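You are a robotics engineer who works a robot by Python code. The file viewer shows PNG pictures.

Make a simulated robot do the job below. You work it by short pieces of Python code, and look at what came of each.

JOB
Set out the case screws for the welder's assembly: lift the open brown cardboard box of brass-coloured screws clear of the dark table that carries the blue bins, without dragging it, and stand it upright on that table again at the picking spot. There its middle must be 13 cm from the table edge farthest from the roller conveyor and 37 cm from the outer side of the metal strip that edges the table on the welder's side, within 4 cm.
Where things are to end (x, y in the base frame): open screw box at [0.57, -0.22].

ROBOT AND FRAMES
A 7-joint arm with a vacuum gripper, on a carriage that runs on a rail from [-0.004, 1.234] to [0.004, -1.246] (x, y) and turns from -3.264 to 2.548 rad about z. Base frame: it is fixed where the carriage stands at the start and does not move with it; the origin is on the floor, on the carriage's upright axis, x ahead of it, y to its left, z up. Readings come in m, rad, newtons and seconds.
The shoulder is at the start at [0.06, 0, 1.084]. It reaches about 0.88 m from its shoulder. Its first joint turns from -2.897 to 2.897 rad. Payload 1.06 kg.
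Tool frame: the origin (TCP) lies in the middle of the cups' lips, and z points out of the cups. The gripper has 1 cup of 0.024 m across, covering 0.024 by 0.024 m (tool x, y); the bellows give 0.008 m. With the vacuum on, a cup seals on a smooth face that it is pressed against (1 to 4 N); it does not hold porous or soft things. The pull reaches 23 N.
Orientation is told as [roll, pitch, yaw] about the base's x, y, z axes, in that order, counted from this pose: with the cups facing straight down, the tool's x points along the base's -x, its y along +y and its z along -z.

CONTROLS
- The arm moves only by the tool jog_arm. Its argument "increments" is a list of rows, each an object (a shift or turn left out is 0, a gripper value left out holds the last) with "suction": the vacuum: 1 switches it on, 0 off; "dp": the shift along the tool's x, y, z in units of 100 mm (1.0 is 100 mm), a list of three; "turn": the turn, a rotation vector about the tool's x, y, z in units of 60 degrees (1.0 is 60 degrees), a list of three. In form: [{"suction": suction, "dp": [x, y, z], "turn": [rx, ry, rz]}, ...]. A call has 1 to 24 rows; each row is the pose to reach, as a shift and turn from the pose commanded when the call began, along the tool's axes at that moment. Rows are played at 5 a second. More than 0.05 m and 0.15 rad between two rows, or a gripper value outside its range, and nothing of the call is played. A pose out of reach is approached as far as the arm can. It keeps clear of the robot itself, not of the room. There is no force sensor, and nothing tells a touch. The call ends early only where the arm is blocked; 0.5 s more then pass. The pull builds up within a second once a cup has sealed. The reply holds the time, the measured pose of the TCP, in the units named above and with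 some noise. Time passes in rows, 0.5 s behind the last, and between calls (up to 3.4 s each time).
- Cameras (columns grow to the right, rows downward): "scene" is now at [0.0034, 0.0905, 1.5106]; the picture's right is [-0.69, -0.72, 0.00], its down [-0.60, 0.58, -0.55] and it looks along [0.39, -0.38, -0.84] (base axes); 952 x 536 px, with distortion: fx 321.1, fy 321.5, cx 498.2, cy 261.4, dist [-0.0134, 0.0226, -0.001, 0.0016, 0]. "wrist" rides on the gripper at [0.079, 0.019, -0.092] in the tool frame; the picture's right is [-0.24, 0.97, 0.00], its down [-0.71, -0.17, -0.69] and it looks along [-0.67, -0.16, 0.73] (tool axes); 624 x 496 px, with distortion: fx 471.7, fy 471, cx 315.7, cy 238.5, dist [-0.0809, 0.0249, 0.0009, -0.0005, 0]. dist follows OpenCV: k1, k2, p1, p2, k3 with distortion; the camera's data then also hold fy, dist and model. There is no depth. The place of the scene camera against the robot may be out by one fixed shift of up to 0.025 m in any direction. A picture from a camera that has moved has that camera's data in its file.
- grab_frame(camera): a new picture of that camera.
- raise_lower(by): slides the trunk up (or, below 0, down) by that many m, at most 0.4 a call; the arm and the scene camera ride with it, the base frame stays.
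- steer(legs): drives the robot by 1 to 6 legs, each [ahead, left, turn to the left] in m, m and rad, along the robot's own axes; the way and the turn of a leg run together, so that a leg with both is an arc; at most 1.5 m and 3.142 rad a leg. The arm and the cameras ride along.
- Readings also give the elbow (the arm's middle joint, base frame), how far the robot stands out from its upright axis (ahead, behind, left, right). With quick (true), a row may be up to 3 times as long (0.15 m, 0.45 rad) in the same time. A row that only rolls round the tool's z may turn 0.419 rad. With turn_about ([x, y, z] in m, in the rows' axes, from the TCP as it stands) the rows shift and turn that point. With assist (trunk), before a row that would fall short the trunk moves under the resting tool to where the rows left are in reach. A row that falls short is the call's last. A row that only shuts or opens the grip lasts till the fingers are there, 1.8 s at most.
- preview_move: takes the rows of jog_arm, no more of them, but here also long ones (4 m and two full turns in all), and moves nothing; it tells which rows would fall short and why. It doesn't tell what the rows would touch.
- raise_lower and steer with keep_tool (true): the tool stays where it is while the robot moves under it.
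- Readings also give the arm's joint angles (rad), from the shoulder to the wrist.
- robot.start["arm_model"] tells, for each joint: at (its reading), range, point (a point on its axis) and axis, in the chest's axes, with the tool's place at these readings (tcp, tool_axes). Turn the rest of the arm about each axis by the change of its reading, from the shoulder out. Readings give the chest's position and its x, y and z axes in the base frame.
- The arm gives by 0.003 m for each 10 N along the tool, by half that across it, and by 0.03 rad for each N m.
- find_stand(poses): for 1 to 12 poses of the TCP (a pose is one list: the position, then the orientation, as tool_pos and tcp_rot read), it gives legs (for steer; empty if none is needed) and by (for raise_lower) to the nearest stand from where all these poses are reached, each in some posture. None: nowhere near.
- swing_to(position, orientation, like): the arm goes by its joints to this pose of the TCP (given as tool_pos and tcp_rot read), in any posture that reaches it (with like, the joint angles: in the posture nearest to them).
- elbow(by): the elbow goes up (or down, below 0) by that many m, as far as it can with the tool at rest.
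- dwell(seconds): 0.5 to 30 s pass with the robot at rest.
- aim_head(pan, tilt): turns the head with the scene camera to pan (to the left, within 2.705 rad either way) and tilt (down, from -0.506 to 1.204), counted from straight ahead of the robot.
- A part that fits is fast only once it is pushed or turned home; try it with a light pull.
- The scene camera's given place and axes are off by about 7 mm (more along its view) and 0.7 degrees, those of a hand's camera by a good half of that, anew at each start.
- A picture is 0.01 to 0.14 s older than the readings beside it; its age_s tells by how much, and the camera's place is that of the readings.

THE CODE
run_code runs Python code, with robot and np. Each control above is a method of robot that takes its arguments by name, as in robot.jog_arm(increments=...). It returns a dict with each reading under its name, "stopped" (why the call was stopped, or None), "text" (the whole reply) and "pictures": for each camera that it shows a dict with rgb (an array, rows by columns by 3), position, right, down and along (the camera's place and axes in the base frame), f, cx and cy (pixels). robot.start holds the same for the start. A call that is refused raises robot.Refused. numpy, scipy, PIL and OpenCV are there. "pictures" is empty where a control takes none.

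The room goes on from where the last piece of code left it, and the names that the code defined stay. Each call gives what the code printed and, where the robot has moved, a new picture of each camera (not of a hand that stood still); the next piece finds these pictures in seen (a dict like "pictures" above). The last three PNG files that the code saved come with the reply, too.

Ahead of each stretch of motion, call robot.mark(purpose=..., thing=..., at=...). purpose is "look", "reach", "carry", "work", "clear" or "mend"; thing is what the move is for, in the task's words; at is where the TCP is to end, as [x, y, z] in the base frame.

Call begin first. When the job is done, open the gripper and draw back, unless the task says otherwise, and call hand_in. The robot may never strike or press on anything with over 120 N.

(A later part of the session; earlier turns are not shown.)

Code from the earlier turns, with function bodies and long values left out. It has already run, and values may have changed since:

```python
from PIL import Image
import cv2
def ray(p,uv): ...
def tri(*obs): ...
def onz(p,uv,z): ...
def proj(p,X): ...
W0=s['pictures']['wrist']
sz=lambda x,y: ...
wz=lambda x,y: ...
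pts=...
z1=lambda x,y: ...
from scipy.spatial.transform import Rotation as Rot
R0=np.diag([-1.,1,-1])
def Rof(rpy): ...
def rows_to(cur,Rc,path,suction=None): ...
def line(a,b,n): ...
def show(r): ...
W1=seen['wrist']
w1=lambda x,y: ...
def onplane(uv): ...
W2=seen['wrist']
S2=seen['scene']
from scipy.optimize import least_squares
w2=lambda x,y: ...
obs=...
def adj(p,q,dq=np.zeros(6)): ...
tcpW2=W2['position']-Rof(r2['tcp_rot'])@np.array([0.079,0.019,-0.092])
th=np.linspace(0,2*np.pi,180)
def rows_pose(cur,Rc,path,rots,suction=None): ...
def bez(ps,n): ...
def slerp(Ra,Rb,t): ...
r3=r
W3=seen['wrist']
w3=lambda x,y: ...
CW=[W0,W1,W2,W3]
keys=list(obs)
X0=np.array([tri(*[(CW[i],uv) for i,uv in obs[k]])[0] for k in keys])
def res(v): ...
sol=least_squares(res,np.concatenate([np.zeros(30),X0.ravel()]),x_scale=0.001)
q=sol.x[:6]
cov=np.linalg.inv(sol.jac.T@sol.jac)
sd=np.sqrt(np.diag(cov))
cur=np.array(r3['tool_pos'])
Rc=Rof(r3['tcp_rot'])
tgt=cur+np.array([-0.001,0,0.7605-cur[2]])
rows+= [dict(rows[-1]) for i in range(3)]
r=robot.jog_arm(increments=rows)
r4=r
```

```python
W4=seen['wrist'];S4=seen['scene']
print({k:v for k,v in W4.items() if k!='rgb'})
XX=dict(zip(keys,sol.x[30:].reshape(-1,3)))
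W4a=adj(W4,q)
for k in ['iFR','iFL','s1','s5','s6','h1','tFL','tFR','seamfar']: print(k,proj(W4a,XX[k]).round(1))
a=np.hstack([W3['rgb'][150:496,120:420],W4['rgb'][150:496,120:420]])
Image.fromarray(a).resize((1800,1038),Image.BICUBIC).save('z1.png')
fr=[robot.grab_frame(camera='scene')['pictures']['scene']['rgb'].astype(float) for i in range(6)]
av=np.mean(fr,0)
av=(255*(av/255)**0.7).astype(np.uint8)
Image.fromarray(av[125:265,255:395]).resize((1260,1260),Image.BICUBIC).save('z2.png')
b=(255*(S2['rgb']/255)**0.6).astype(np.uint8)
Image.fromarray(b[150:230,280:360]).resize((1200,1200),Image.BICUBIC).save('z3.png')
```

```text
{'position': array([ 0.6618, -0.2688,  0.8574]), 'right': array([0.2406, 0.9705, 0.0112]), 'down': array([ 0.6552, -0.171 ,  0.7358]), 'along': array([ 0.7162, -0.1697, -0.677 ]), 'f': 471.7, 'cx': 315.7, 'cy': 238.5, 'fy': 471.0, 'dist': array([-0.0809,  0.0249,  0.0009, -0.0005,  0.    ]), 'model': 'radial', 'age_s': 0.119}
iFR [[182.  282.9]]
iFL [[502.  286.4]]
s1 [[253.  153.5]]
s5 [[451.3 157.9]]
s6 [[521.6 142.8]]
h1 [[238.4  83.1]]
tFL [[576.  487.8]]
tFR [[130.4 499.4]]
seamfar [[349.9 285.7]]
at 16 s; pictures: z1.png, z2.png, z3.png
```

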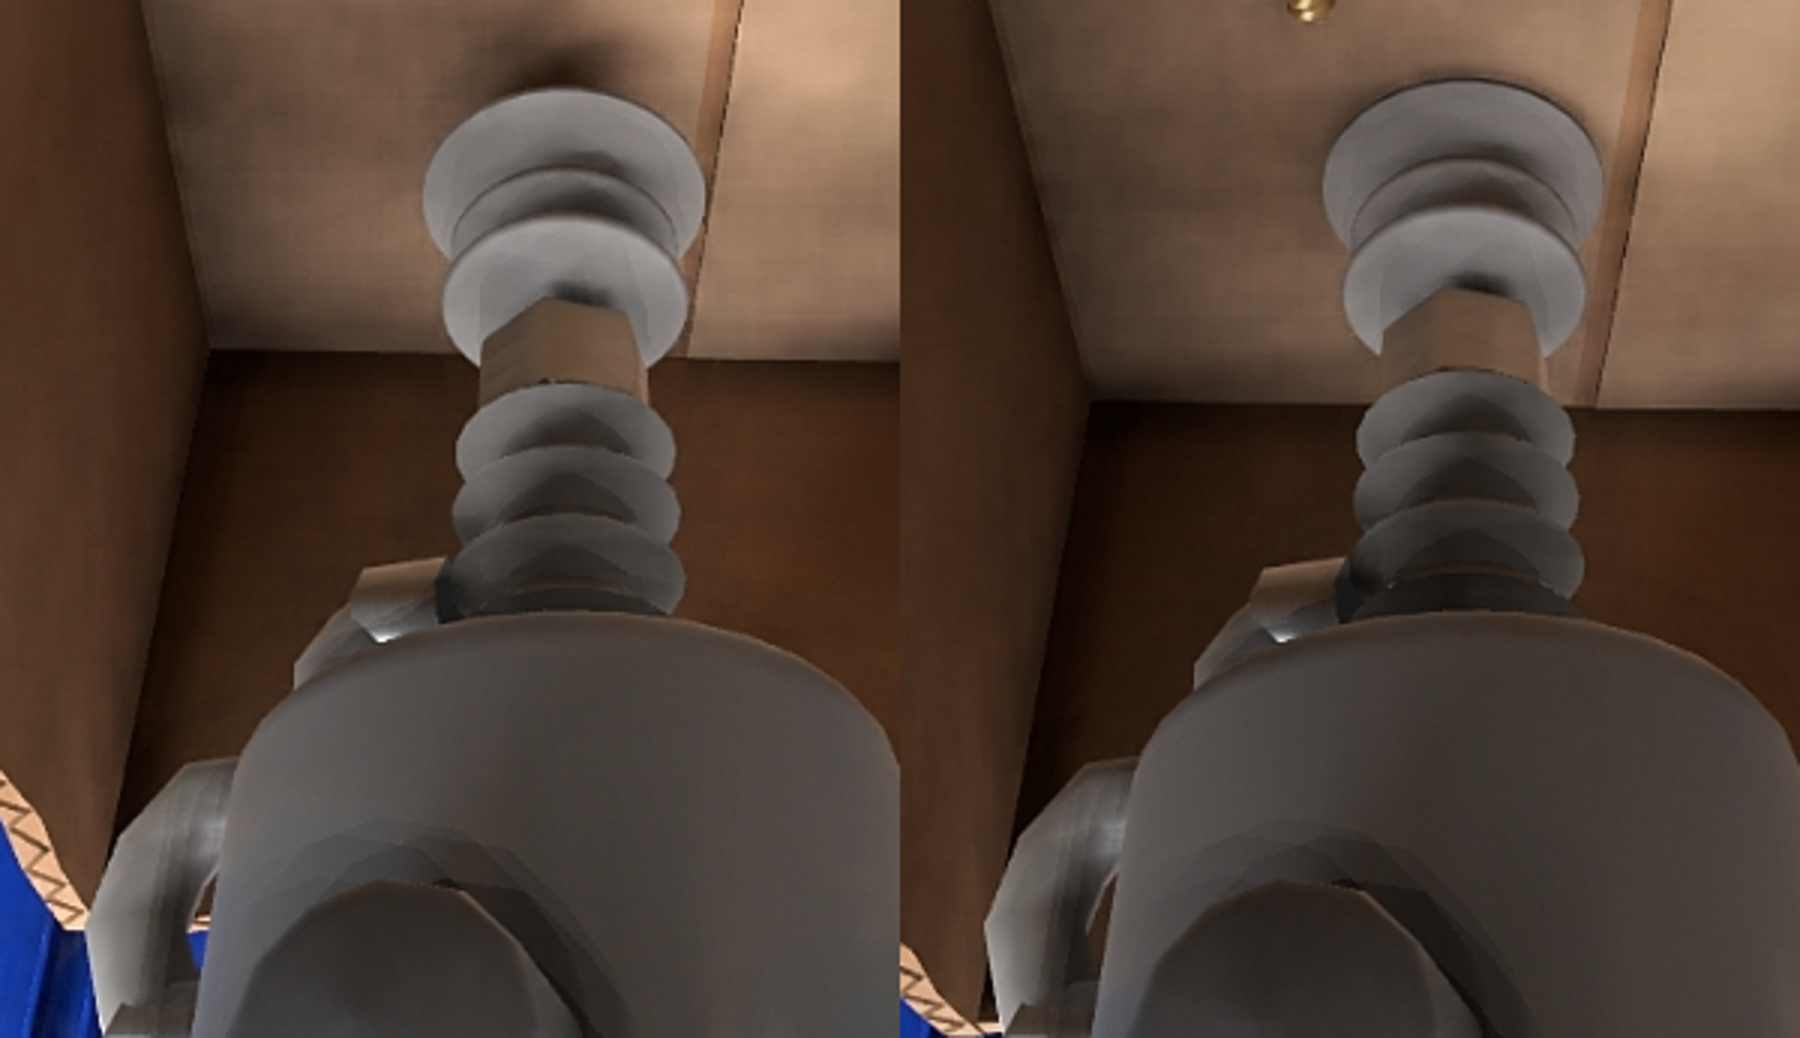

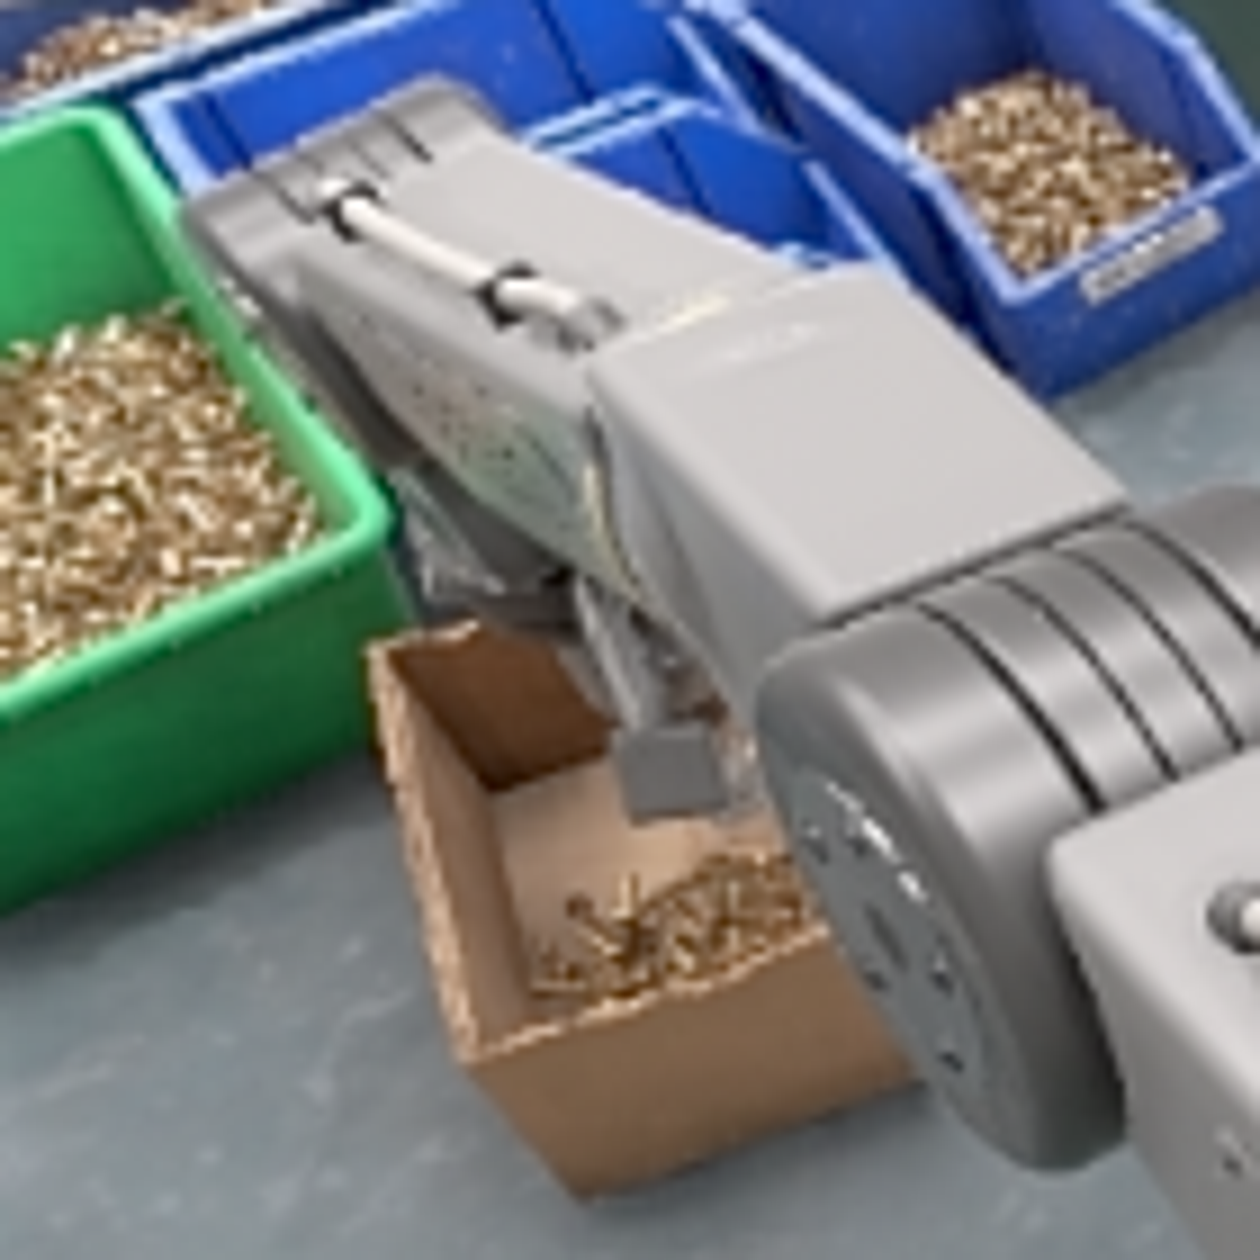

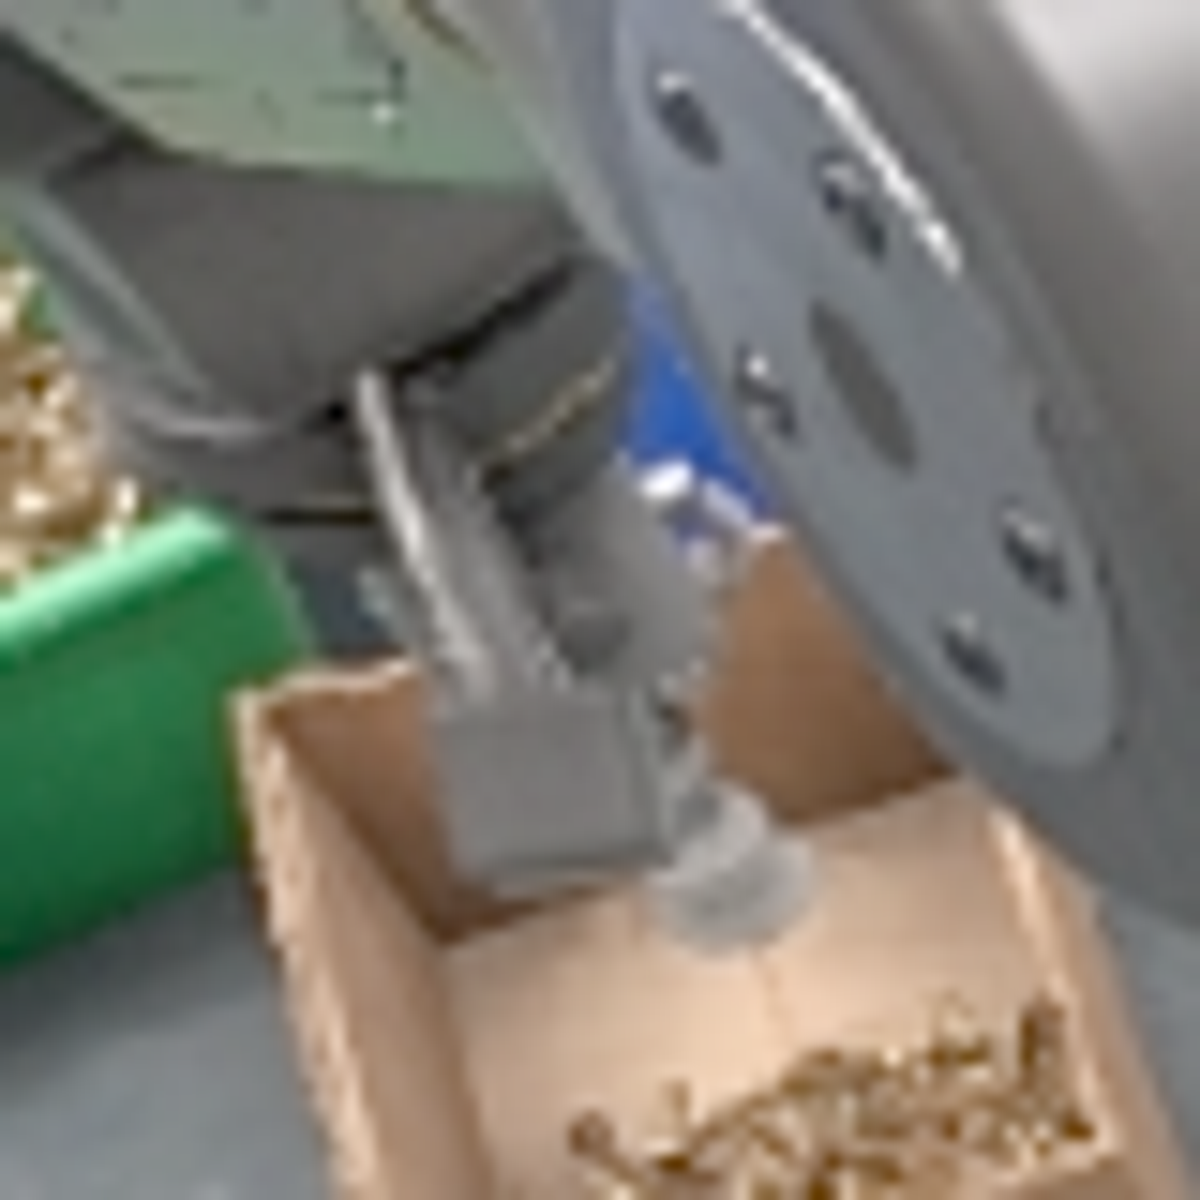

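```python
dq=sol.x[6:30].reshape(4,6);CA=[adj(p,q,d) for p,d in zip(CW,dq)]
def edge_pts(p,cols,y0,y1):
    out=[]
    for c in cols:
        g=p['rgb'][y0:y1,c-2:c+3].astype(float).mean(1)
        k=g[:,0]+g[:,2]
        out.append((c,y0+int(np.argmax(k))))
    return out
e1=edge_pts(W1,[400,450,500,550,600],235,290);print(e1)
e2=edge_pts(W2,[440,500,560,610],375,418);print(e2)
e0=edge_pts(W0,[520,560,600,615],470,496);print(e0)
Image.fromarray(np.hstack([W1['rgb'][200:350,350:624],W2['rgb'][330:480,350:624]])).resize((1644,450),Image.BICUBIC).save('z1.png')
def plane(p,a,b):
    o,d1=ray(p,a);_,d2=ray(p,b);n=np.cross(d1,d2);return o,n/np.linalg.norm(n)
o1,n1=plane(CA[1],e1[0],e1[2])
for cam,es in((CA[2],e2[:2]),(CA[0],e0[:3])):
  for uv in es:
    o,d=ray(cam,uv);print((o+d*((o1-o)@n1)/(d@n1)).round(4))
for z in (0.84,0.85,0.86): print(z,[onz(CA[1],uv,z).round(3) for uv in [(372,288),(385,277),(450,268)]])
```

```text
[(400, 236), (450, 282), (500, 279), (550, 278), (600, 259)]
[(440, 415), (500, 411), (560, 405), (610, 395)]
[(520, 494), (560, 489), (600, 485), (615, 484)]
[ 0.7441 -0.2433  0.883 ]
[ 0.7826 -0.2179  0.867 ]
[ 0.7587 -0.2475  0.8637]
[ 0.8393 -0.1839  0.8402]
[ 0.938  -0.1046  0.813 ]
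0.84 [array([ 0.836, -0.26 ,  0.84 ]), array([ 0.827, -0.249,  0.84 ]), array([ 0.829, -0.207,  0.84 ])]
0.85 [array([ 0.824, -0.259,  0.85 ]), array([ 0.816, -0.249,  0.85 ]), array([ 0.818, -0.208,  0.85 ])]
0.86 [array([ 0.812, -0.258,  0.86 ]), array([ 0.804, -0.249,  0.86 ]), array([ 0.806, -0.21 ,  0.86 ])]
at 16 s; pictures: z1.png
```

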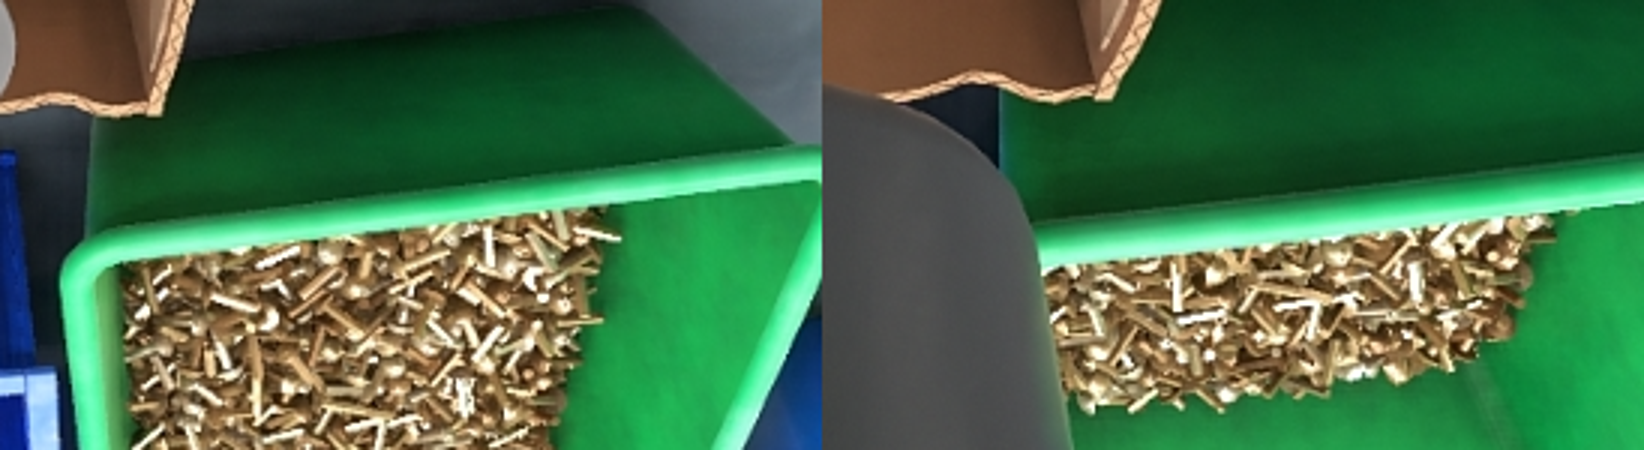

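```python
a1=lambda x,y:(350+x/3-.5,200+y/3-.5)
a2=lambda x,y:(350+(x-822)/3-.5,330+y/3-.5)
o1,n1=plane(CA[1],a1(150,221),a1(700,154))
for uv in [a2(1050,224),a2(1300,193),a2(1600,158)]:
    o,d=ray(CA[2],uv);print((o+d*((o1-o)@n1)/(d@n1)).round(4))
for uv in [wz(700,952),wz(1000,915),wz(1300,885)]:
    o,d=ray(CA[0],uv);print((o+d*((o1-o)@n1)/(d@n1)).round(4))
for k in ['bNL','bNR']: print(k,onz(CA[0],pts[k][1],0.762).round(4),onz(CA[0],pts[k][1],0.766).round(4))
for k in ['tNL','tNR']: print(k,onz(CA[0],pts[k][1],0.829).round(4))
print('tNL',tri((CA[0],pts['tNL'][1]),(CA[2],(599,8))))
print('table',[onz(CA[0],uv,0.763).round(4) for uv in [(110+186/6-.5,240+422/6-.5),(110+578/6-.5,240+905/6-.5),(622,225)]])
```

```text
[ 0.8283 -0.2468  0.8373]
[ 0.8339 -0.2029  0.8353]
[ 0.8383 -0.1507  0.8348]
[ 0.8311 -0.2391  0.8354]
[ 0.8389 -0.1736  0.8328]
[ 0.8437 -0.1093  0.8327]
bNL [ 0.6444 -0.1837  0.762 ] [ 0.6371 -0.186   0.766 ]
bNR [ 0.6143 -0.2908  0.762 ] [ 0.6074 -0.2915  0.766 ]
tNL [ 0.6403 -0.1849  0.829 ]
tNR [ 0.6106 -0.2913  0.829 ]
tNL (array([ 0.64330272, -0.18404644,  0.82773465]), [0.0, 0.0])
table [array([ 0.4465, -0.5867,  0.763 ]), array([ 0.6053, -0.587 ,  0.763 ]), array([ 0.443 , -0.1545,  0.763 ])]
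at 16 s; pictures: none, as the robot has not moved
```

```python
cmdP=tgt.copy();cmdR=Rc.copy()
m=np.array(r4['tool_pos'])
Rl=Rof([-0.005,-0.078,-0.005])
fr_=[0.35,0.75,1,1,1,1,1,1,1]
zs=[0.7645,0.769,0.7735,0.779,0.786,0.794,0.800,0.804,0.806]
path=[[*(cmdP[:2]+(m[:2]-cmdP[:2])*f),z] for f,z in zip(fr_,zs)]
rots=[slerp(cmdR,Rl,f) for f in fr_]
rows=rows_pose(cmdP,cmdR,path,rots,1)
pv=robot.preview_move(increments=rows)['text'];print(pv)
if 'every row' in pv:
    robot.mark(purpose='carry',thing='open brown cardboard box of screws',at=np.round(path[-1],4).tolist())
    r=robot.jog_arm(increments=rows);show(r);r5=r
    cmdP=np.array(path[-1]);cmdR=Rl
```

```text
every row is in reach
{'stopped': None, 'clock': 17.7, 'tool_pos': [0.7461, -0.2887, 0.8044], 'tcp_rot': [-0.006, -0.081, -0.006], 'joint angles': [0.049, 1.234, 0.178, 0.628, -0.187, 1.21, 0.065], 'elbow': [0.3876, -0.2999, 1.0618], "joints allow a turn about the tool's z of": [3.142, -3.142], 'trunk travel left (down, up)': [-0.396, 0.194], 'robot x, y, heading': [-0.0008, -0.2905, -0.002], 'stands out': [0.781, 0.223, 1.734, 1.168], 'chest position': [0.0012, -0.2895, 0.9895], 'chest axes': [[1.0, -0.0047, -0.0002], [0.0047, 1.0, 0.0], [0.0002, 0.0, 1.0]], 'head pan, tilt': [-0.768, 0.993]}
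at 18 s; pictures: scene, wrist
```

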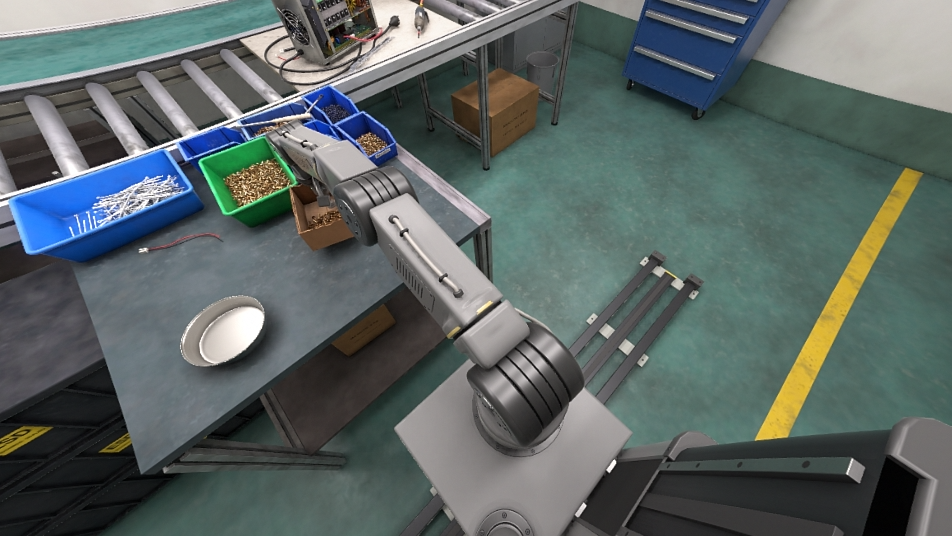

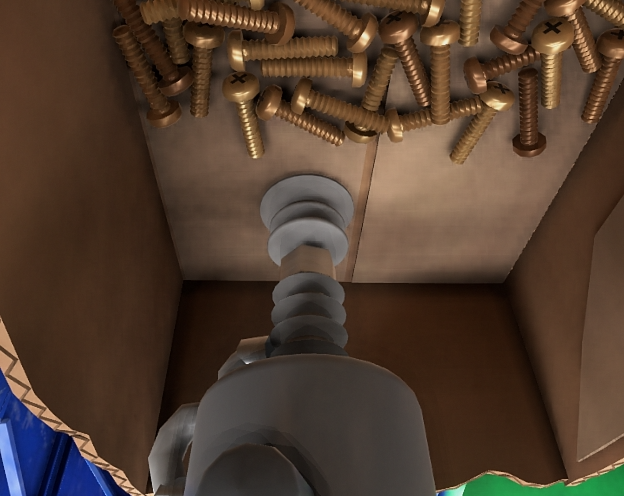

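```python
W5=seen['wrist'];S5=seen['scene']
def gray(p): return cv2.cvtColor(p['rgb'],cv2.COLOR_RGB2GRAY)
W4a=adj(W4,q);W5a=adj(W5,q)
def track(pa,pb,uvs,win=25):
    a=gray(pa).astype(np.float32);b=gray(pb).astype(np.float32)
    nrm=lambda g:np.clip(128+40*(g-cv2.GaussianBlur(g,(0,0),8))/np.sqrt(cv2.GaussianBlur((g-cv2.GaussianBlur(g,(0,0),8))**2,(0,0),8)+9),0,255).astype(np.uint8)
    n,st,err=cv2.calcOpticalFlowPyrLK(nrm(a),nrm(b),np.float32(uvs).reshape(-1,1,2),None,winSize=(win,win),maxLevel=2)
    return n[:,0],st[:,0],err[:,0]
uv4=[(242,86),(166,112),(360,127),(393,125),(494,97),(526,144),(455,158),(548,36),(398,28),(256,152),(184,283),(505,287),(488,472),(577,458)]
X4=[onz(W4a,u,0.772) for u in uv4[:10]]+[onz(W4a,u,0.769) for u in uv4[10:12]]+[onz(W4a,uv4[12],0.824)]
o,d=ray(W4a,uv4[13]);nn=np.array([0.29,0.957,0]);X4.append(o+d*((np.array([0.80,-0.241,0.82])-o)@nn)/(d@nn))
X4=np.array(X4)
uv5,st,err=track(W4,W5,uv4);print(np.round(uv5-np.array(uv4),1).tolist())
piv=np.array(r4['tool_pos'])
def fit(cam,uv,ok,t0):
    f=lambda v:(proj(cam,Rot.from_rotvec(v[3:]).apply(X4-piv)+piv+v[:3])-uv)[ok].ravel()
    so=least_squares(f,np.r_[t0,0,0,0],loss='soft_l1');return so.x,np.abs(so.fun).max()
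v,e=fit(W5a,uv5,st>0,[0,0,0.034]);print(v.round(4),e)
corn=np.array([[0.642,-0.1845,0.765],[0.612,-0.291,0.765],[0.773,-0.340,0.765],[0.806,-0.233,0.765]])
cn=Rot.from_rotvec(v[3:]).apply(corn-piv)+piv+v[:3];print(cn.round(4),cn.mean(0))
Image.fromarray(S5['rgb'][150:290,255:395]).resize((1120,1120),Image.BICUBIC).save('z2.png')
```

```text
[[-0.9, 1.6], [-1.9, 1.9], [1.1, 1.6], [1.7, 1.4], [3.4, 1.2], [3.4, 1.4], [2.1, 0.9], [5.2, 0.8], [2.3, 0.7], [-0.5, 1.5], [-0.6, -2.6], [0.4, -3.8], [0.9, 1.5], [0.9, 2.2]]
[-0.0019  0.0011  0.0354  0.0024  0.0134  0.0012] 2.349417993371162
[[ 0.6399 -0.1835  0.802 ]
 [ 0.61   -0.29    0.8022]
 [ 0.771  -0.3388  0.7999]
 [ 0.8039 -0.2318  0.7997]] [ 0.70620408 -0.26104678  0.80094052]
at 18 s; pictures: z2.png
```

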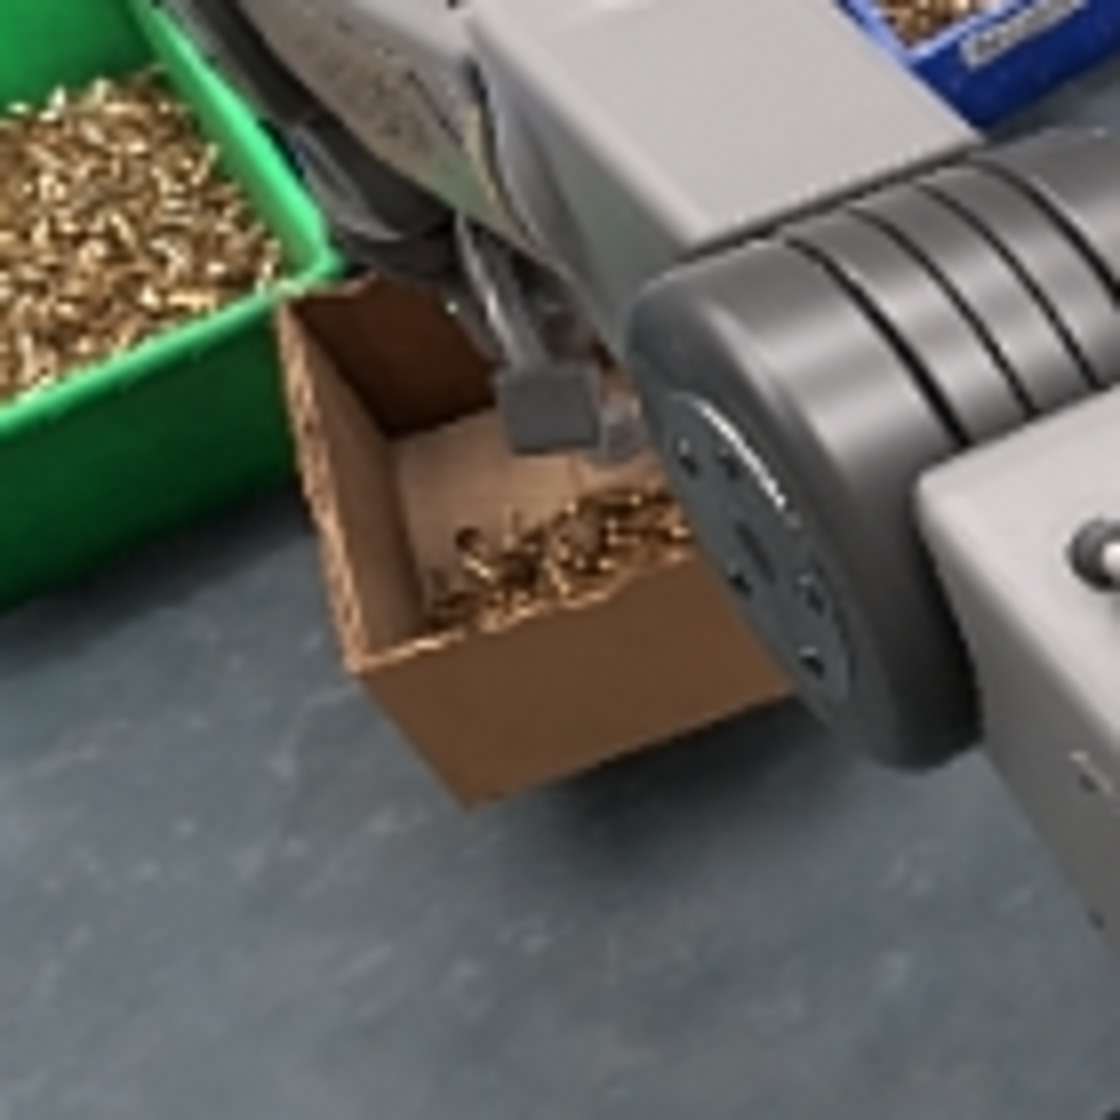

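```python
E=np.array([cmdP[0]-0.135,cmdP[1]+0.042,0.7705])
path,ts=bez([cmdP,cmdP+[-0.01,0.003,0.035],[0.68,-0.268,0.845],[E[0],E[1],0.85],[E[0],E[1],0.81],[E[0],E[1],0.79],E],21)
print(np.array(path).round(4))
rows=rows_pose(cmdP,cmdR,path,[cmdR]*len(path),1)
pv=robot.preview_move(increments=rows)['text'];print(pv)
if 'every row' in pv:
    robot.mark(purpose='carry',thing='open brown cardboard box of screws',at=E.round(4).tolist())
    r=robot.jog_arm(increments=rows);show(r);r6=r
    cmdP=E.copy()
```

```text
[[ 0.746  -0.2886  0.8072]
 [ 0.7447 -0.2882  0.8104]
 [ 0.7418 -0.2873  0.8153]
 [ 0.7364 -0.2856  0.8211]
 [ 0.7278 -0.2829  0.8269]
 [ 0.7156 -0.2792  0.8321]
 [ 0.7003 -0.2744  0.8359]
 [ 0.6829 -0.2689  0.8377]
 [ 0.665  -0.2634  0.837 ]
 [ 0.6486 -0.2583  0.8337]
 [ 0.6349 -0.254   0.8279]
 [ 0.6247 -0.2508  0.8202]
 [ 0.618  -0.2488  0.8114]
 [ 0.6142 -0.2476  0.8024]
 [ 0.6124 -0.247   0.7941]
 [ 0.6117 -0.2468  0.7868]
 [ 0.6115 -0.2467  0.7809]
 [ 0.6114 -0.2467  0.7764]
 [ 0.6114 -0.2467  0.7731]
 [ 0.6114 -0.2467  0.7712]
 [ 0.6114 -0.2467  0.7705]]
every row is in reach
{'stopped': None, 'clock': 22.2, 'tool_pos': [0.6107, -0.2469, 0.7715], 'tcp_rot': [-0.007, -0.085, -0.003], 'joint angles': [0.021, 0.813, 0.15, 1.562, -0.195, 0.696, 0.223], 'elbow': [0.3284, -0.2945, 1.1898], "joints allow a turn about the tool's z of": [3.491, -3.84], 'trunk travel left (down, up)': [-0.396, 0.194], 'robot x, y, heading': [-0.0008, -0.2905, -0.002], 'stands out': [0.645, 0.223, 1.734, 1.168], 'chest position': [0.001, -0.2896, 0.9896], 'chest axes': [[1.0, -0.0047, 0.0002], [0.0047, 1.0, 0.0], [-0.0002, 0.0, 1.0]], 'head pan, tilt': [-0.768, 0.993]}
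at 22 s; pictures: scene, wrist
```

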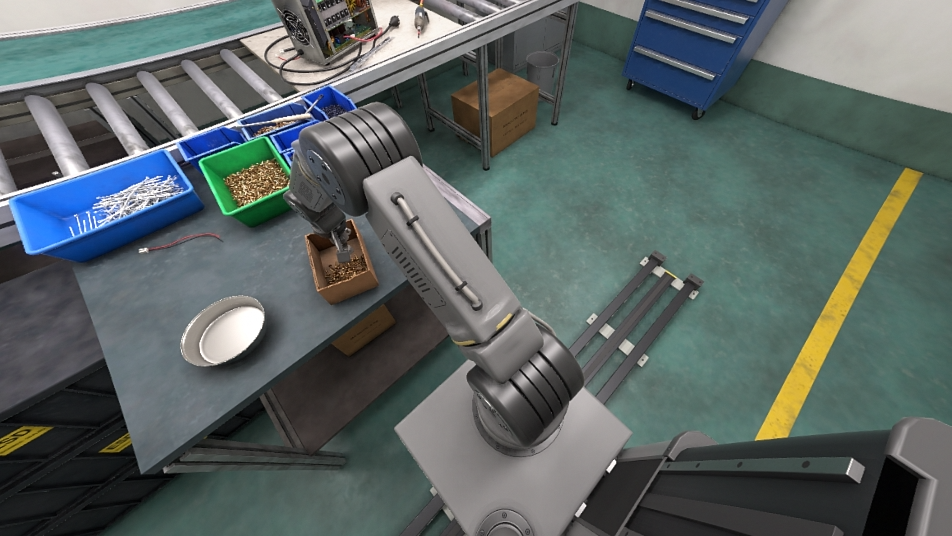

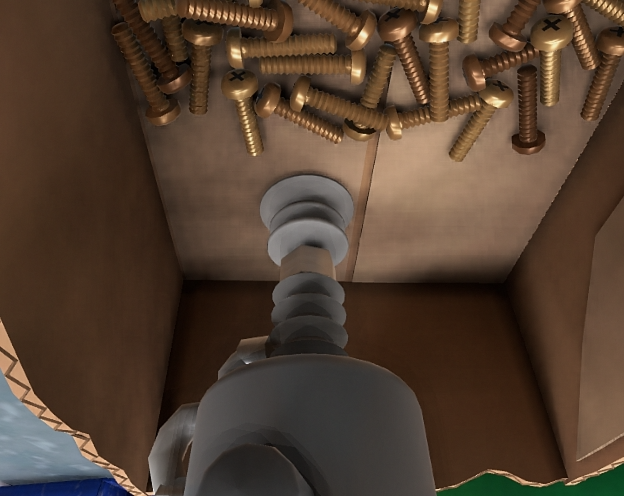

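```python
W6=seen['wrist'];S6=seen['scene']
uv6,st,err=track(W4,W6,uv4)
v,e=fit(adj(W6,q),uv6,st>0,[-0.135,0.042,0]);print(v.round(4),e)
cn=Rot.from_rotvec(v[3:]).apply(corn-piv)+piv+v[:3];print(cn.round(4),cn.mean(0))
c=cn.mean(0);print('from front edge',c[0]-0.444,'from strip',c[1]+0.587)
Image.fromarray(S6['rgb'][200:330,280:410]).resize((1170,1170),Image.BICUBIC).save('z2.png')
```

```text
[-0.1379  0.042   0.0007  0.0055  0.0084  0.0063] 2.048387268374995
[[ 0.5034 -0.1431  0.7671]
 [ 0.4741 -0.2498  0.7668]
 [ 0.6354 -0.2978  0.7651]
 [ 0.6677 -0.1906  0.7655]] [ 0.57018031 -0.22032039  0.76612232]
from front edge 0.12618030931270469 from strip 0.3666796122210333
at 22 s; pictures: z2.png
```

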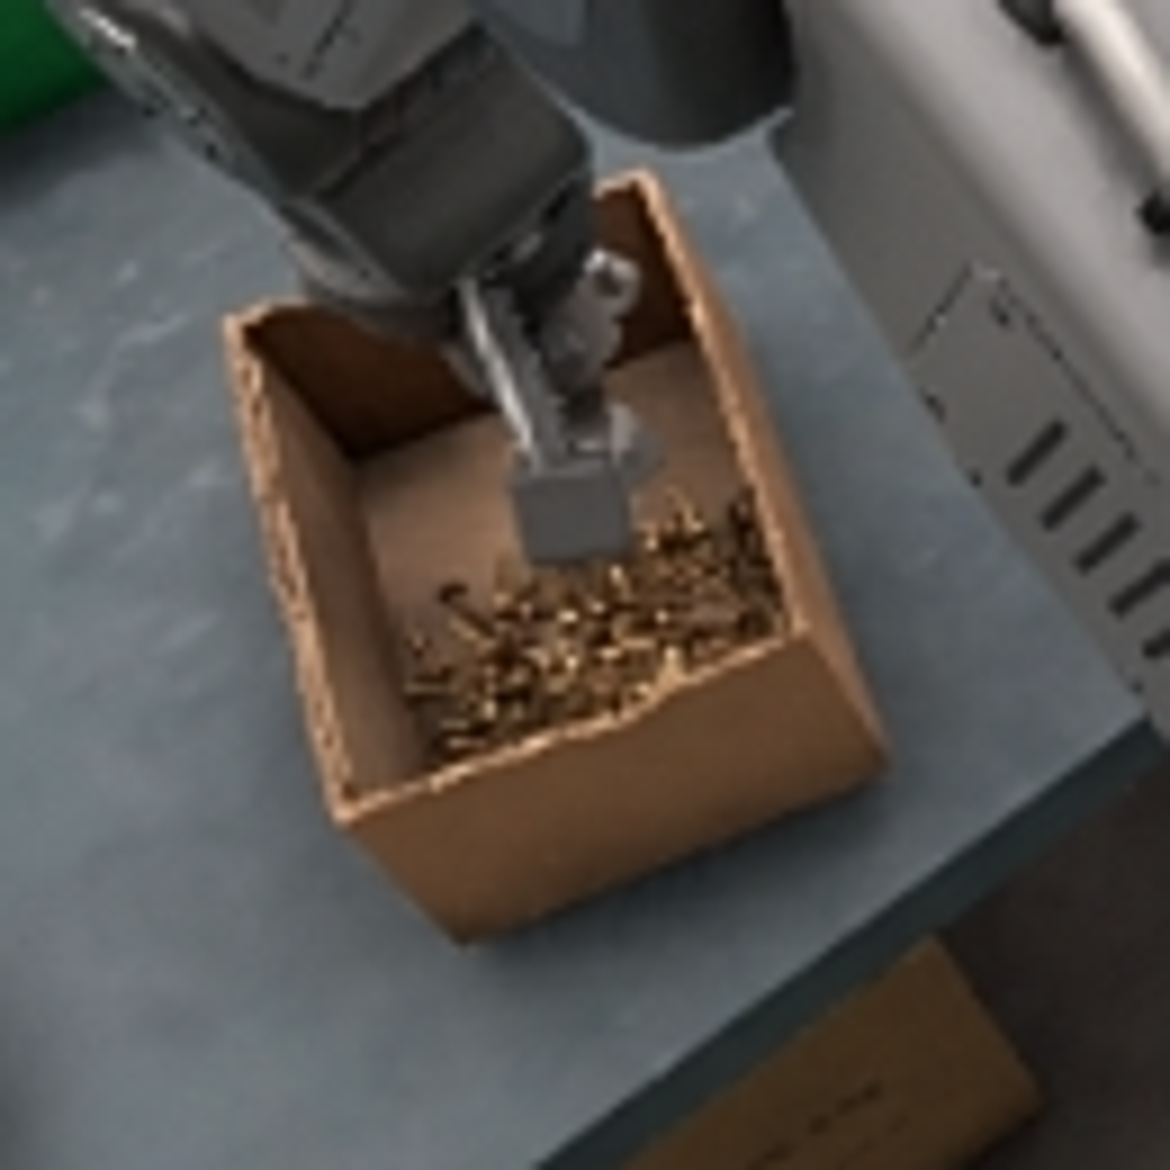

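```python
F=np.array([0.52,-0.24,0.94])
path,ts=bez([cmdP,cmdP+[-0.003,0,0.06],cmdP+[-0.005,0,0.13],[0.585,-0.245,0.935],F],14)
path=[cmdP]*4+path
rots=[cmdR]*4+[slerp(cmdR,R0,max(0,(t-0.4)/0.6)) for t in ts]
rows=rows_pose(cmdP,cmdR,path,rots,0)
print(np.array(path).round(3))
pv=robot.preview_move(increments=rows)['text'];print(pv)
if 'every row' in pv:
    robot.mark(purpose='clear',thing='open brown cardboard box of screws',at=F.tolist())
    r=robot.jog_arm(increments=rows);show(r)
```

```text
[[ 0.611 -0.247  0.77 ]
 [ 0.611 -0.247  0.77 ]
 [ 0.611 -0.247  0.77 ]
 [ 0.611 -0.247  0.77 ]
 [ 0.611 -0.247  0.774]
 [ 0.611 -0.247  0.783]
 [ 0.61  -0.247  0.797]
 [ 0.609 -0.247  0.817]
 [ 0.607 -0.247  0.839]
 [ 0.603 -0.246  0.863]
 [ 0.596 -0.246  0.886]
 [ 0.587 -0.245  0.905]
 [ 0.575 -0.244  0.92 ]
 [ 0.56  -0.243  0.93 ]
 [ 0.545 -0.242  0.936]
 [ 0.532 -0.241  0.939]
 [ 0.523 -0.24   0.94 ]
 [ 0.52  -0.24   0.94 ]]
every row is in reach
{'stopped': None, 'clock': 26.6, 'tool_pos': [0.5191, -0.2417, 0.9388], 'tcp_rot': [-0.004, -0.007, 0.004], 'joint angles': [0.096, 0.346, 0.248, 1.791, -0.105, 1.011, 0.182], 'elbow': [0.2045, -0.2942, 1.2856], "joints allow a turn about the tool's z of": [2.967, -3.84], 'trunk travel left (down, up)': [-0.396, 0.194], 'robot x, y, heading': [-0.0008, -0.2905, -0.002], 'stands out': [0.565, 0.223, 1.734, 1.168], 'chest position': [0.0011, -0.2896, 0.9896], 'chest axes': [[1.0, -0.0047, 0.0], [0.0047, 1.0, 0.0], [0.0, 0.0, 1.0]], 'head pan, tilt': [-0.768, 0.993]}
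at 27 s; pictures: scene, wrist
```

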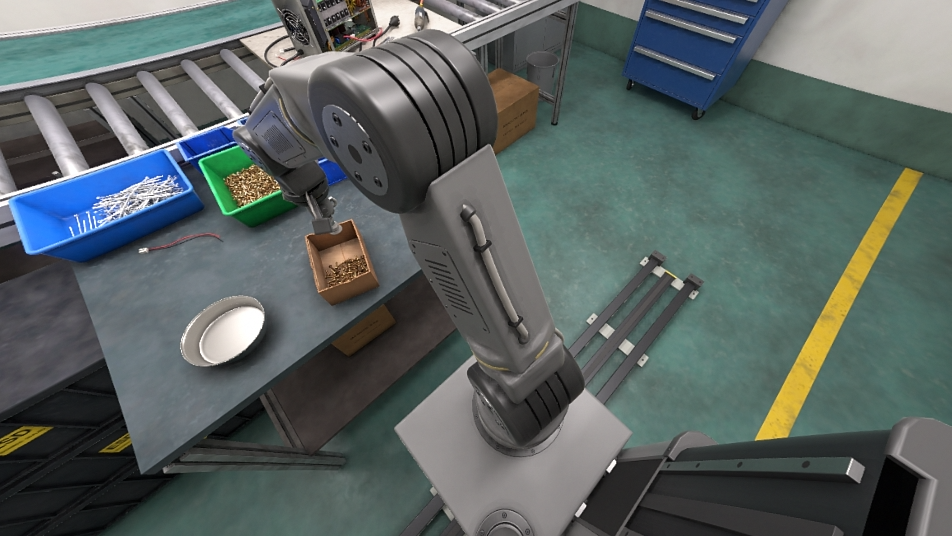

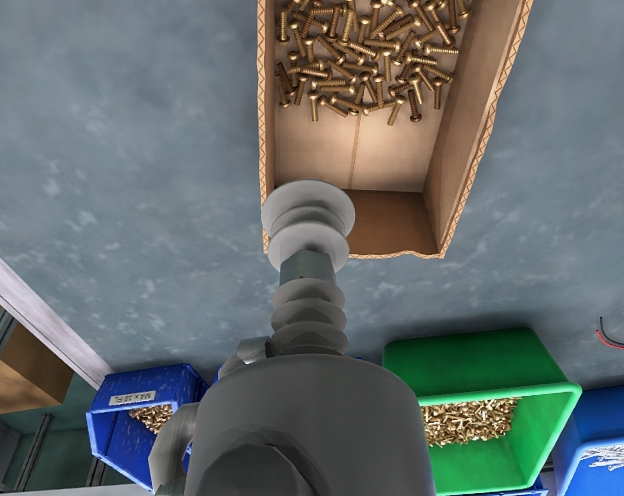

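```python
W7=adj(seen['wrist'],q);S7=seen['scene']
fl=onz(W7,(444,258),0.828);fr=onz(W7,(263,252),0.829);print(fl.round(3),fr.round(3))
ax=np.array([0.957,-0.29,0]);c=(fl+fr)/2-ax*0.085;print('middle',c.round(3))
print('strip outer',onz(W7,(0,304),0.765).round(3),onz(W7,(96,389),0.765).round(3))
sc=[onz(S7,(280+x/9-.5,200+y/9-.5),0.829) for x,y in [(228,318),(648,172),(805,632),(342,825)]]
cs=np.mean(sc,0);e=onz(S7,(280+540/9,200+1165/9),0.765);print('scene middle',cs.round(3),'from edge',round(cs[0]-e[0],3))
Image.fromarray(np.hstack([S2['rgb'][120:380,0:420],S7['rgb'][120:380,0:420]])).resize((1680,520),Image.BICUBIC).save('z1.png')
```

```text
[ 0.668 -0.191  0.828] [ 0.635 -0.3    0.829]
middle [ 0.57  -0.221  0.828]
strip outer [ 0.704 -0.586  0.765] [ 0.868 -0.585  0.765]
scene middle [ 0.55  -0.223  0.829] from edge 0.13
at 27 s; pictures: z1.png
```

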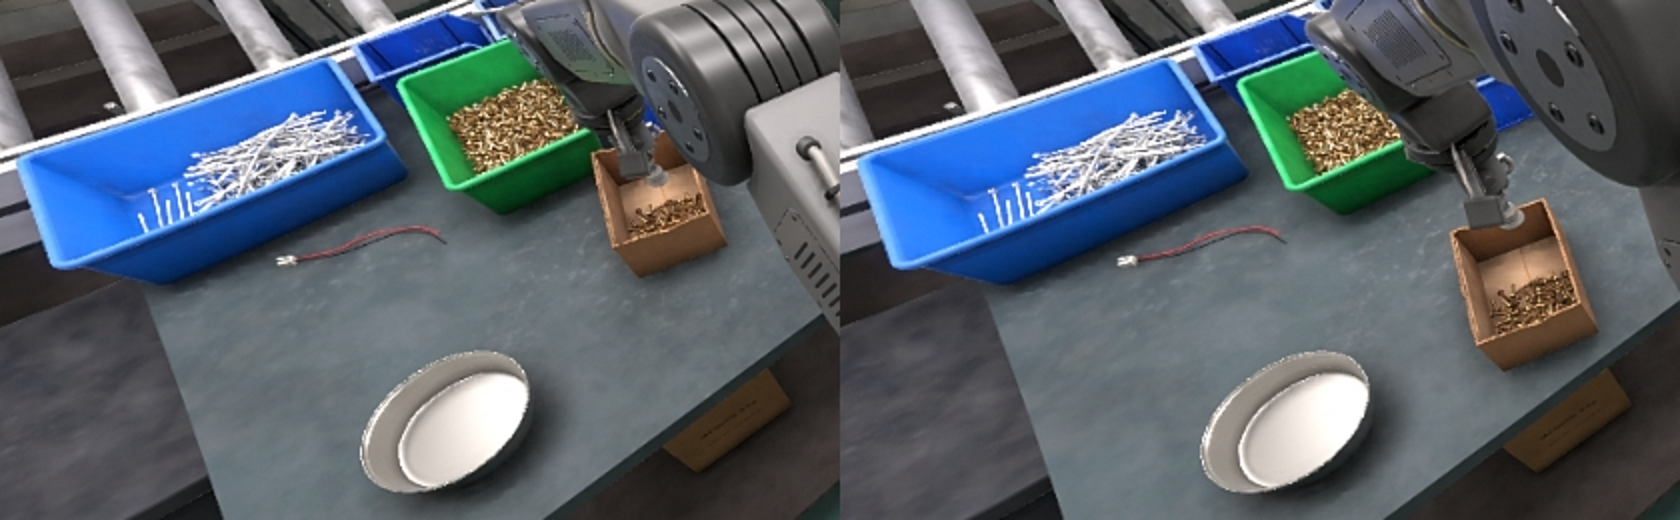

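Request:
hand_in()

```text
Handed in.
```

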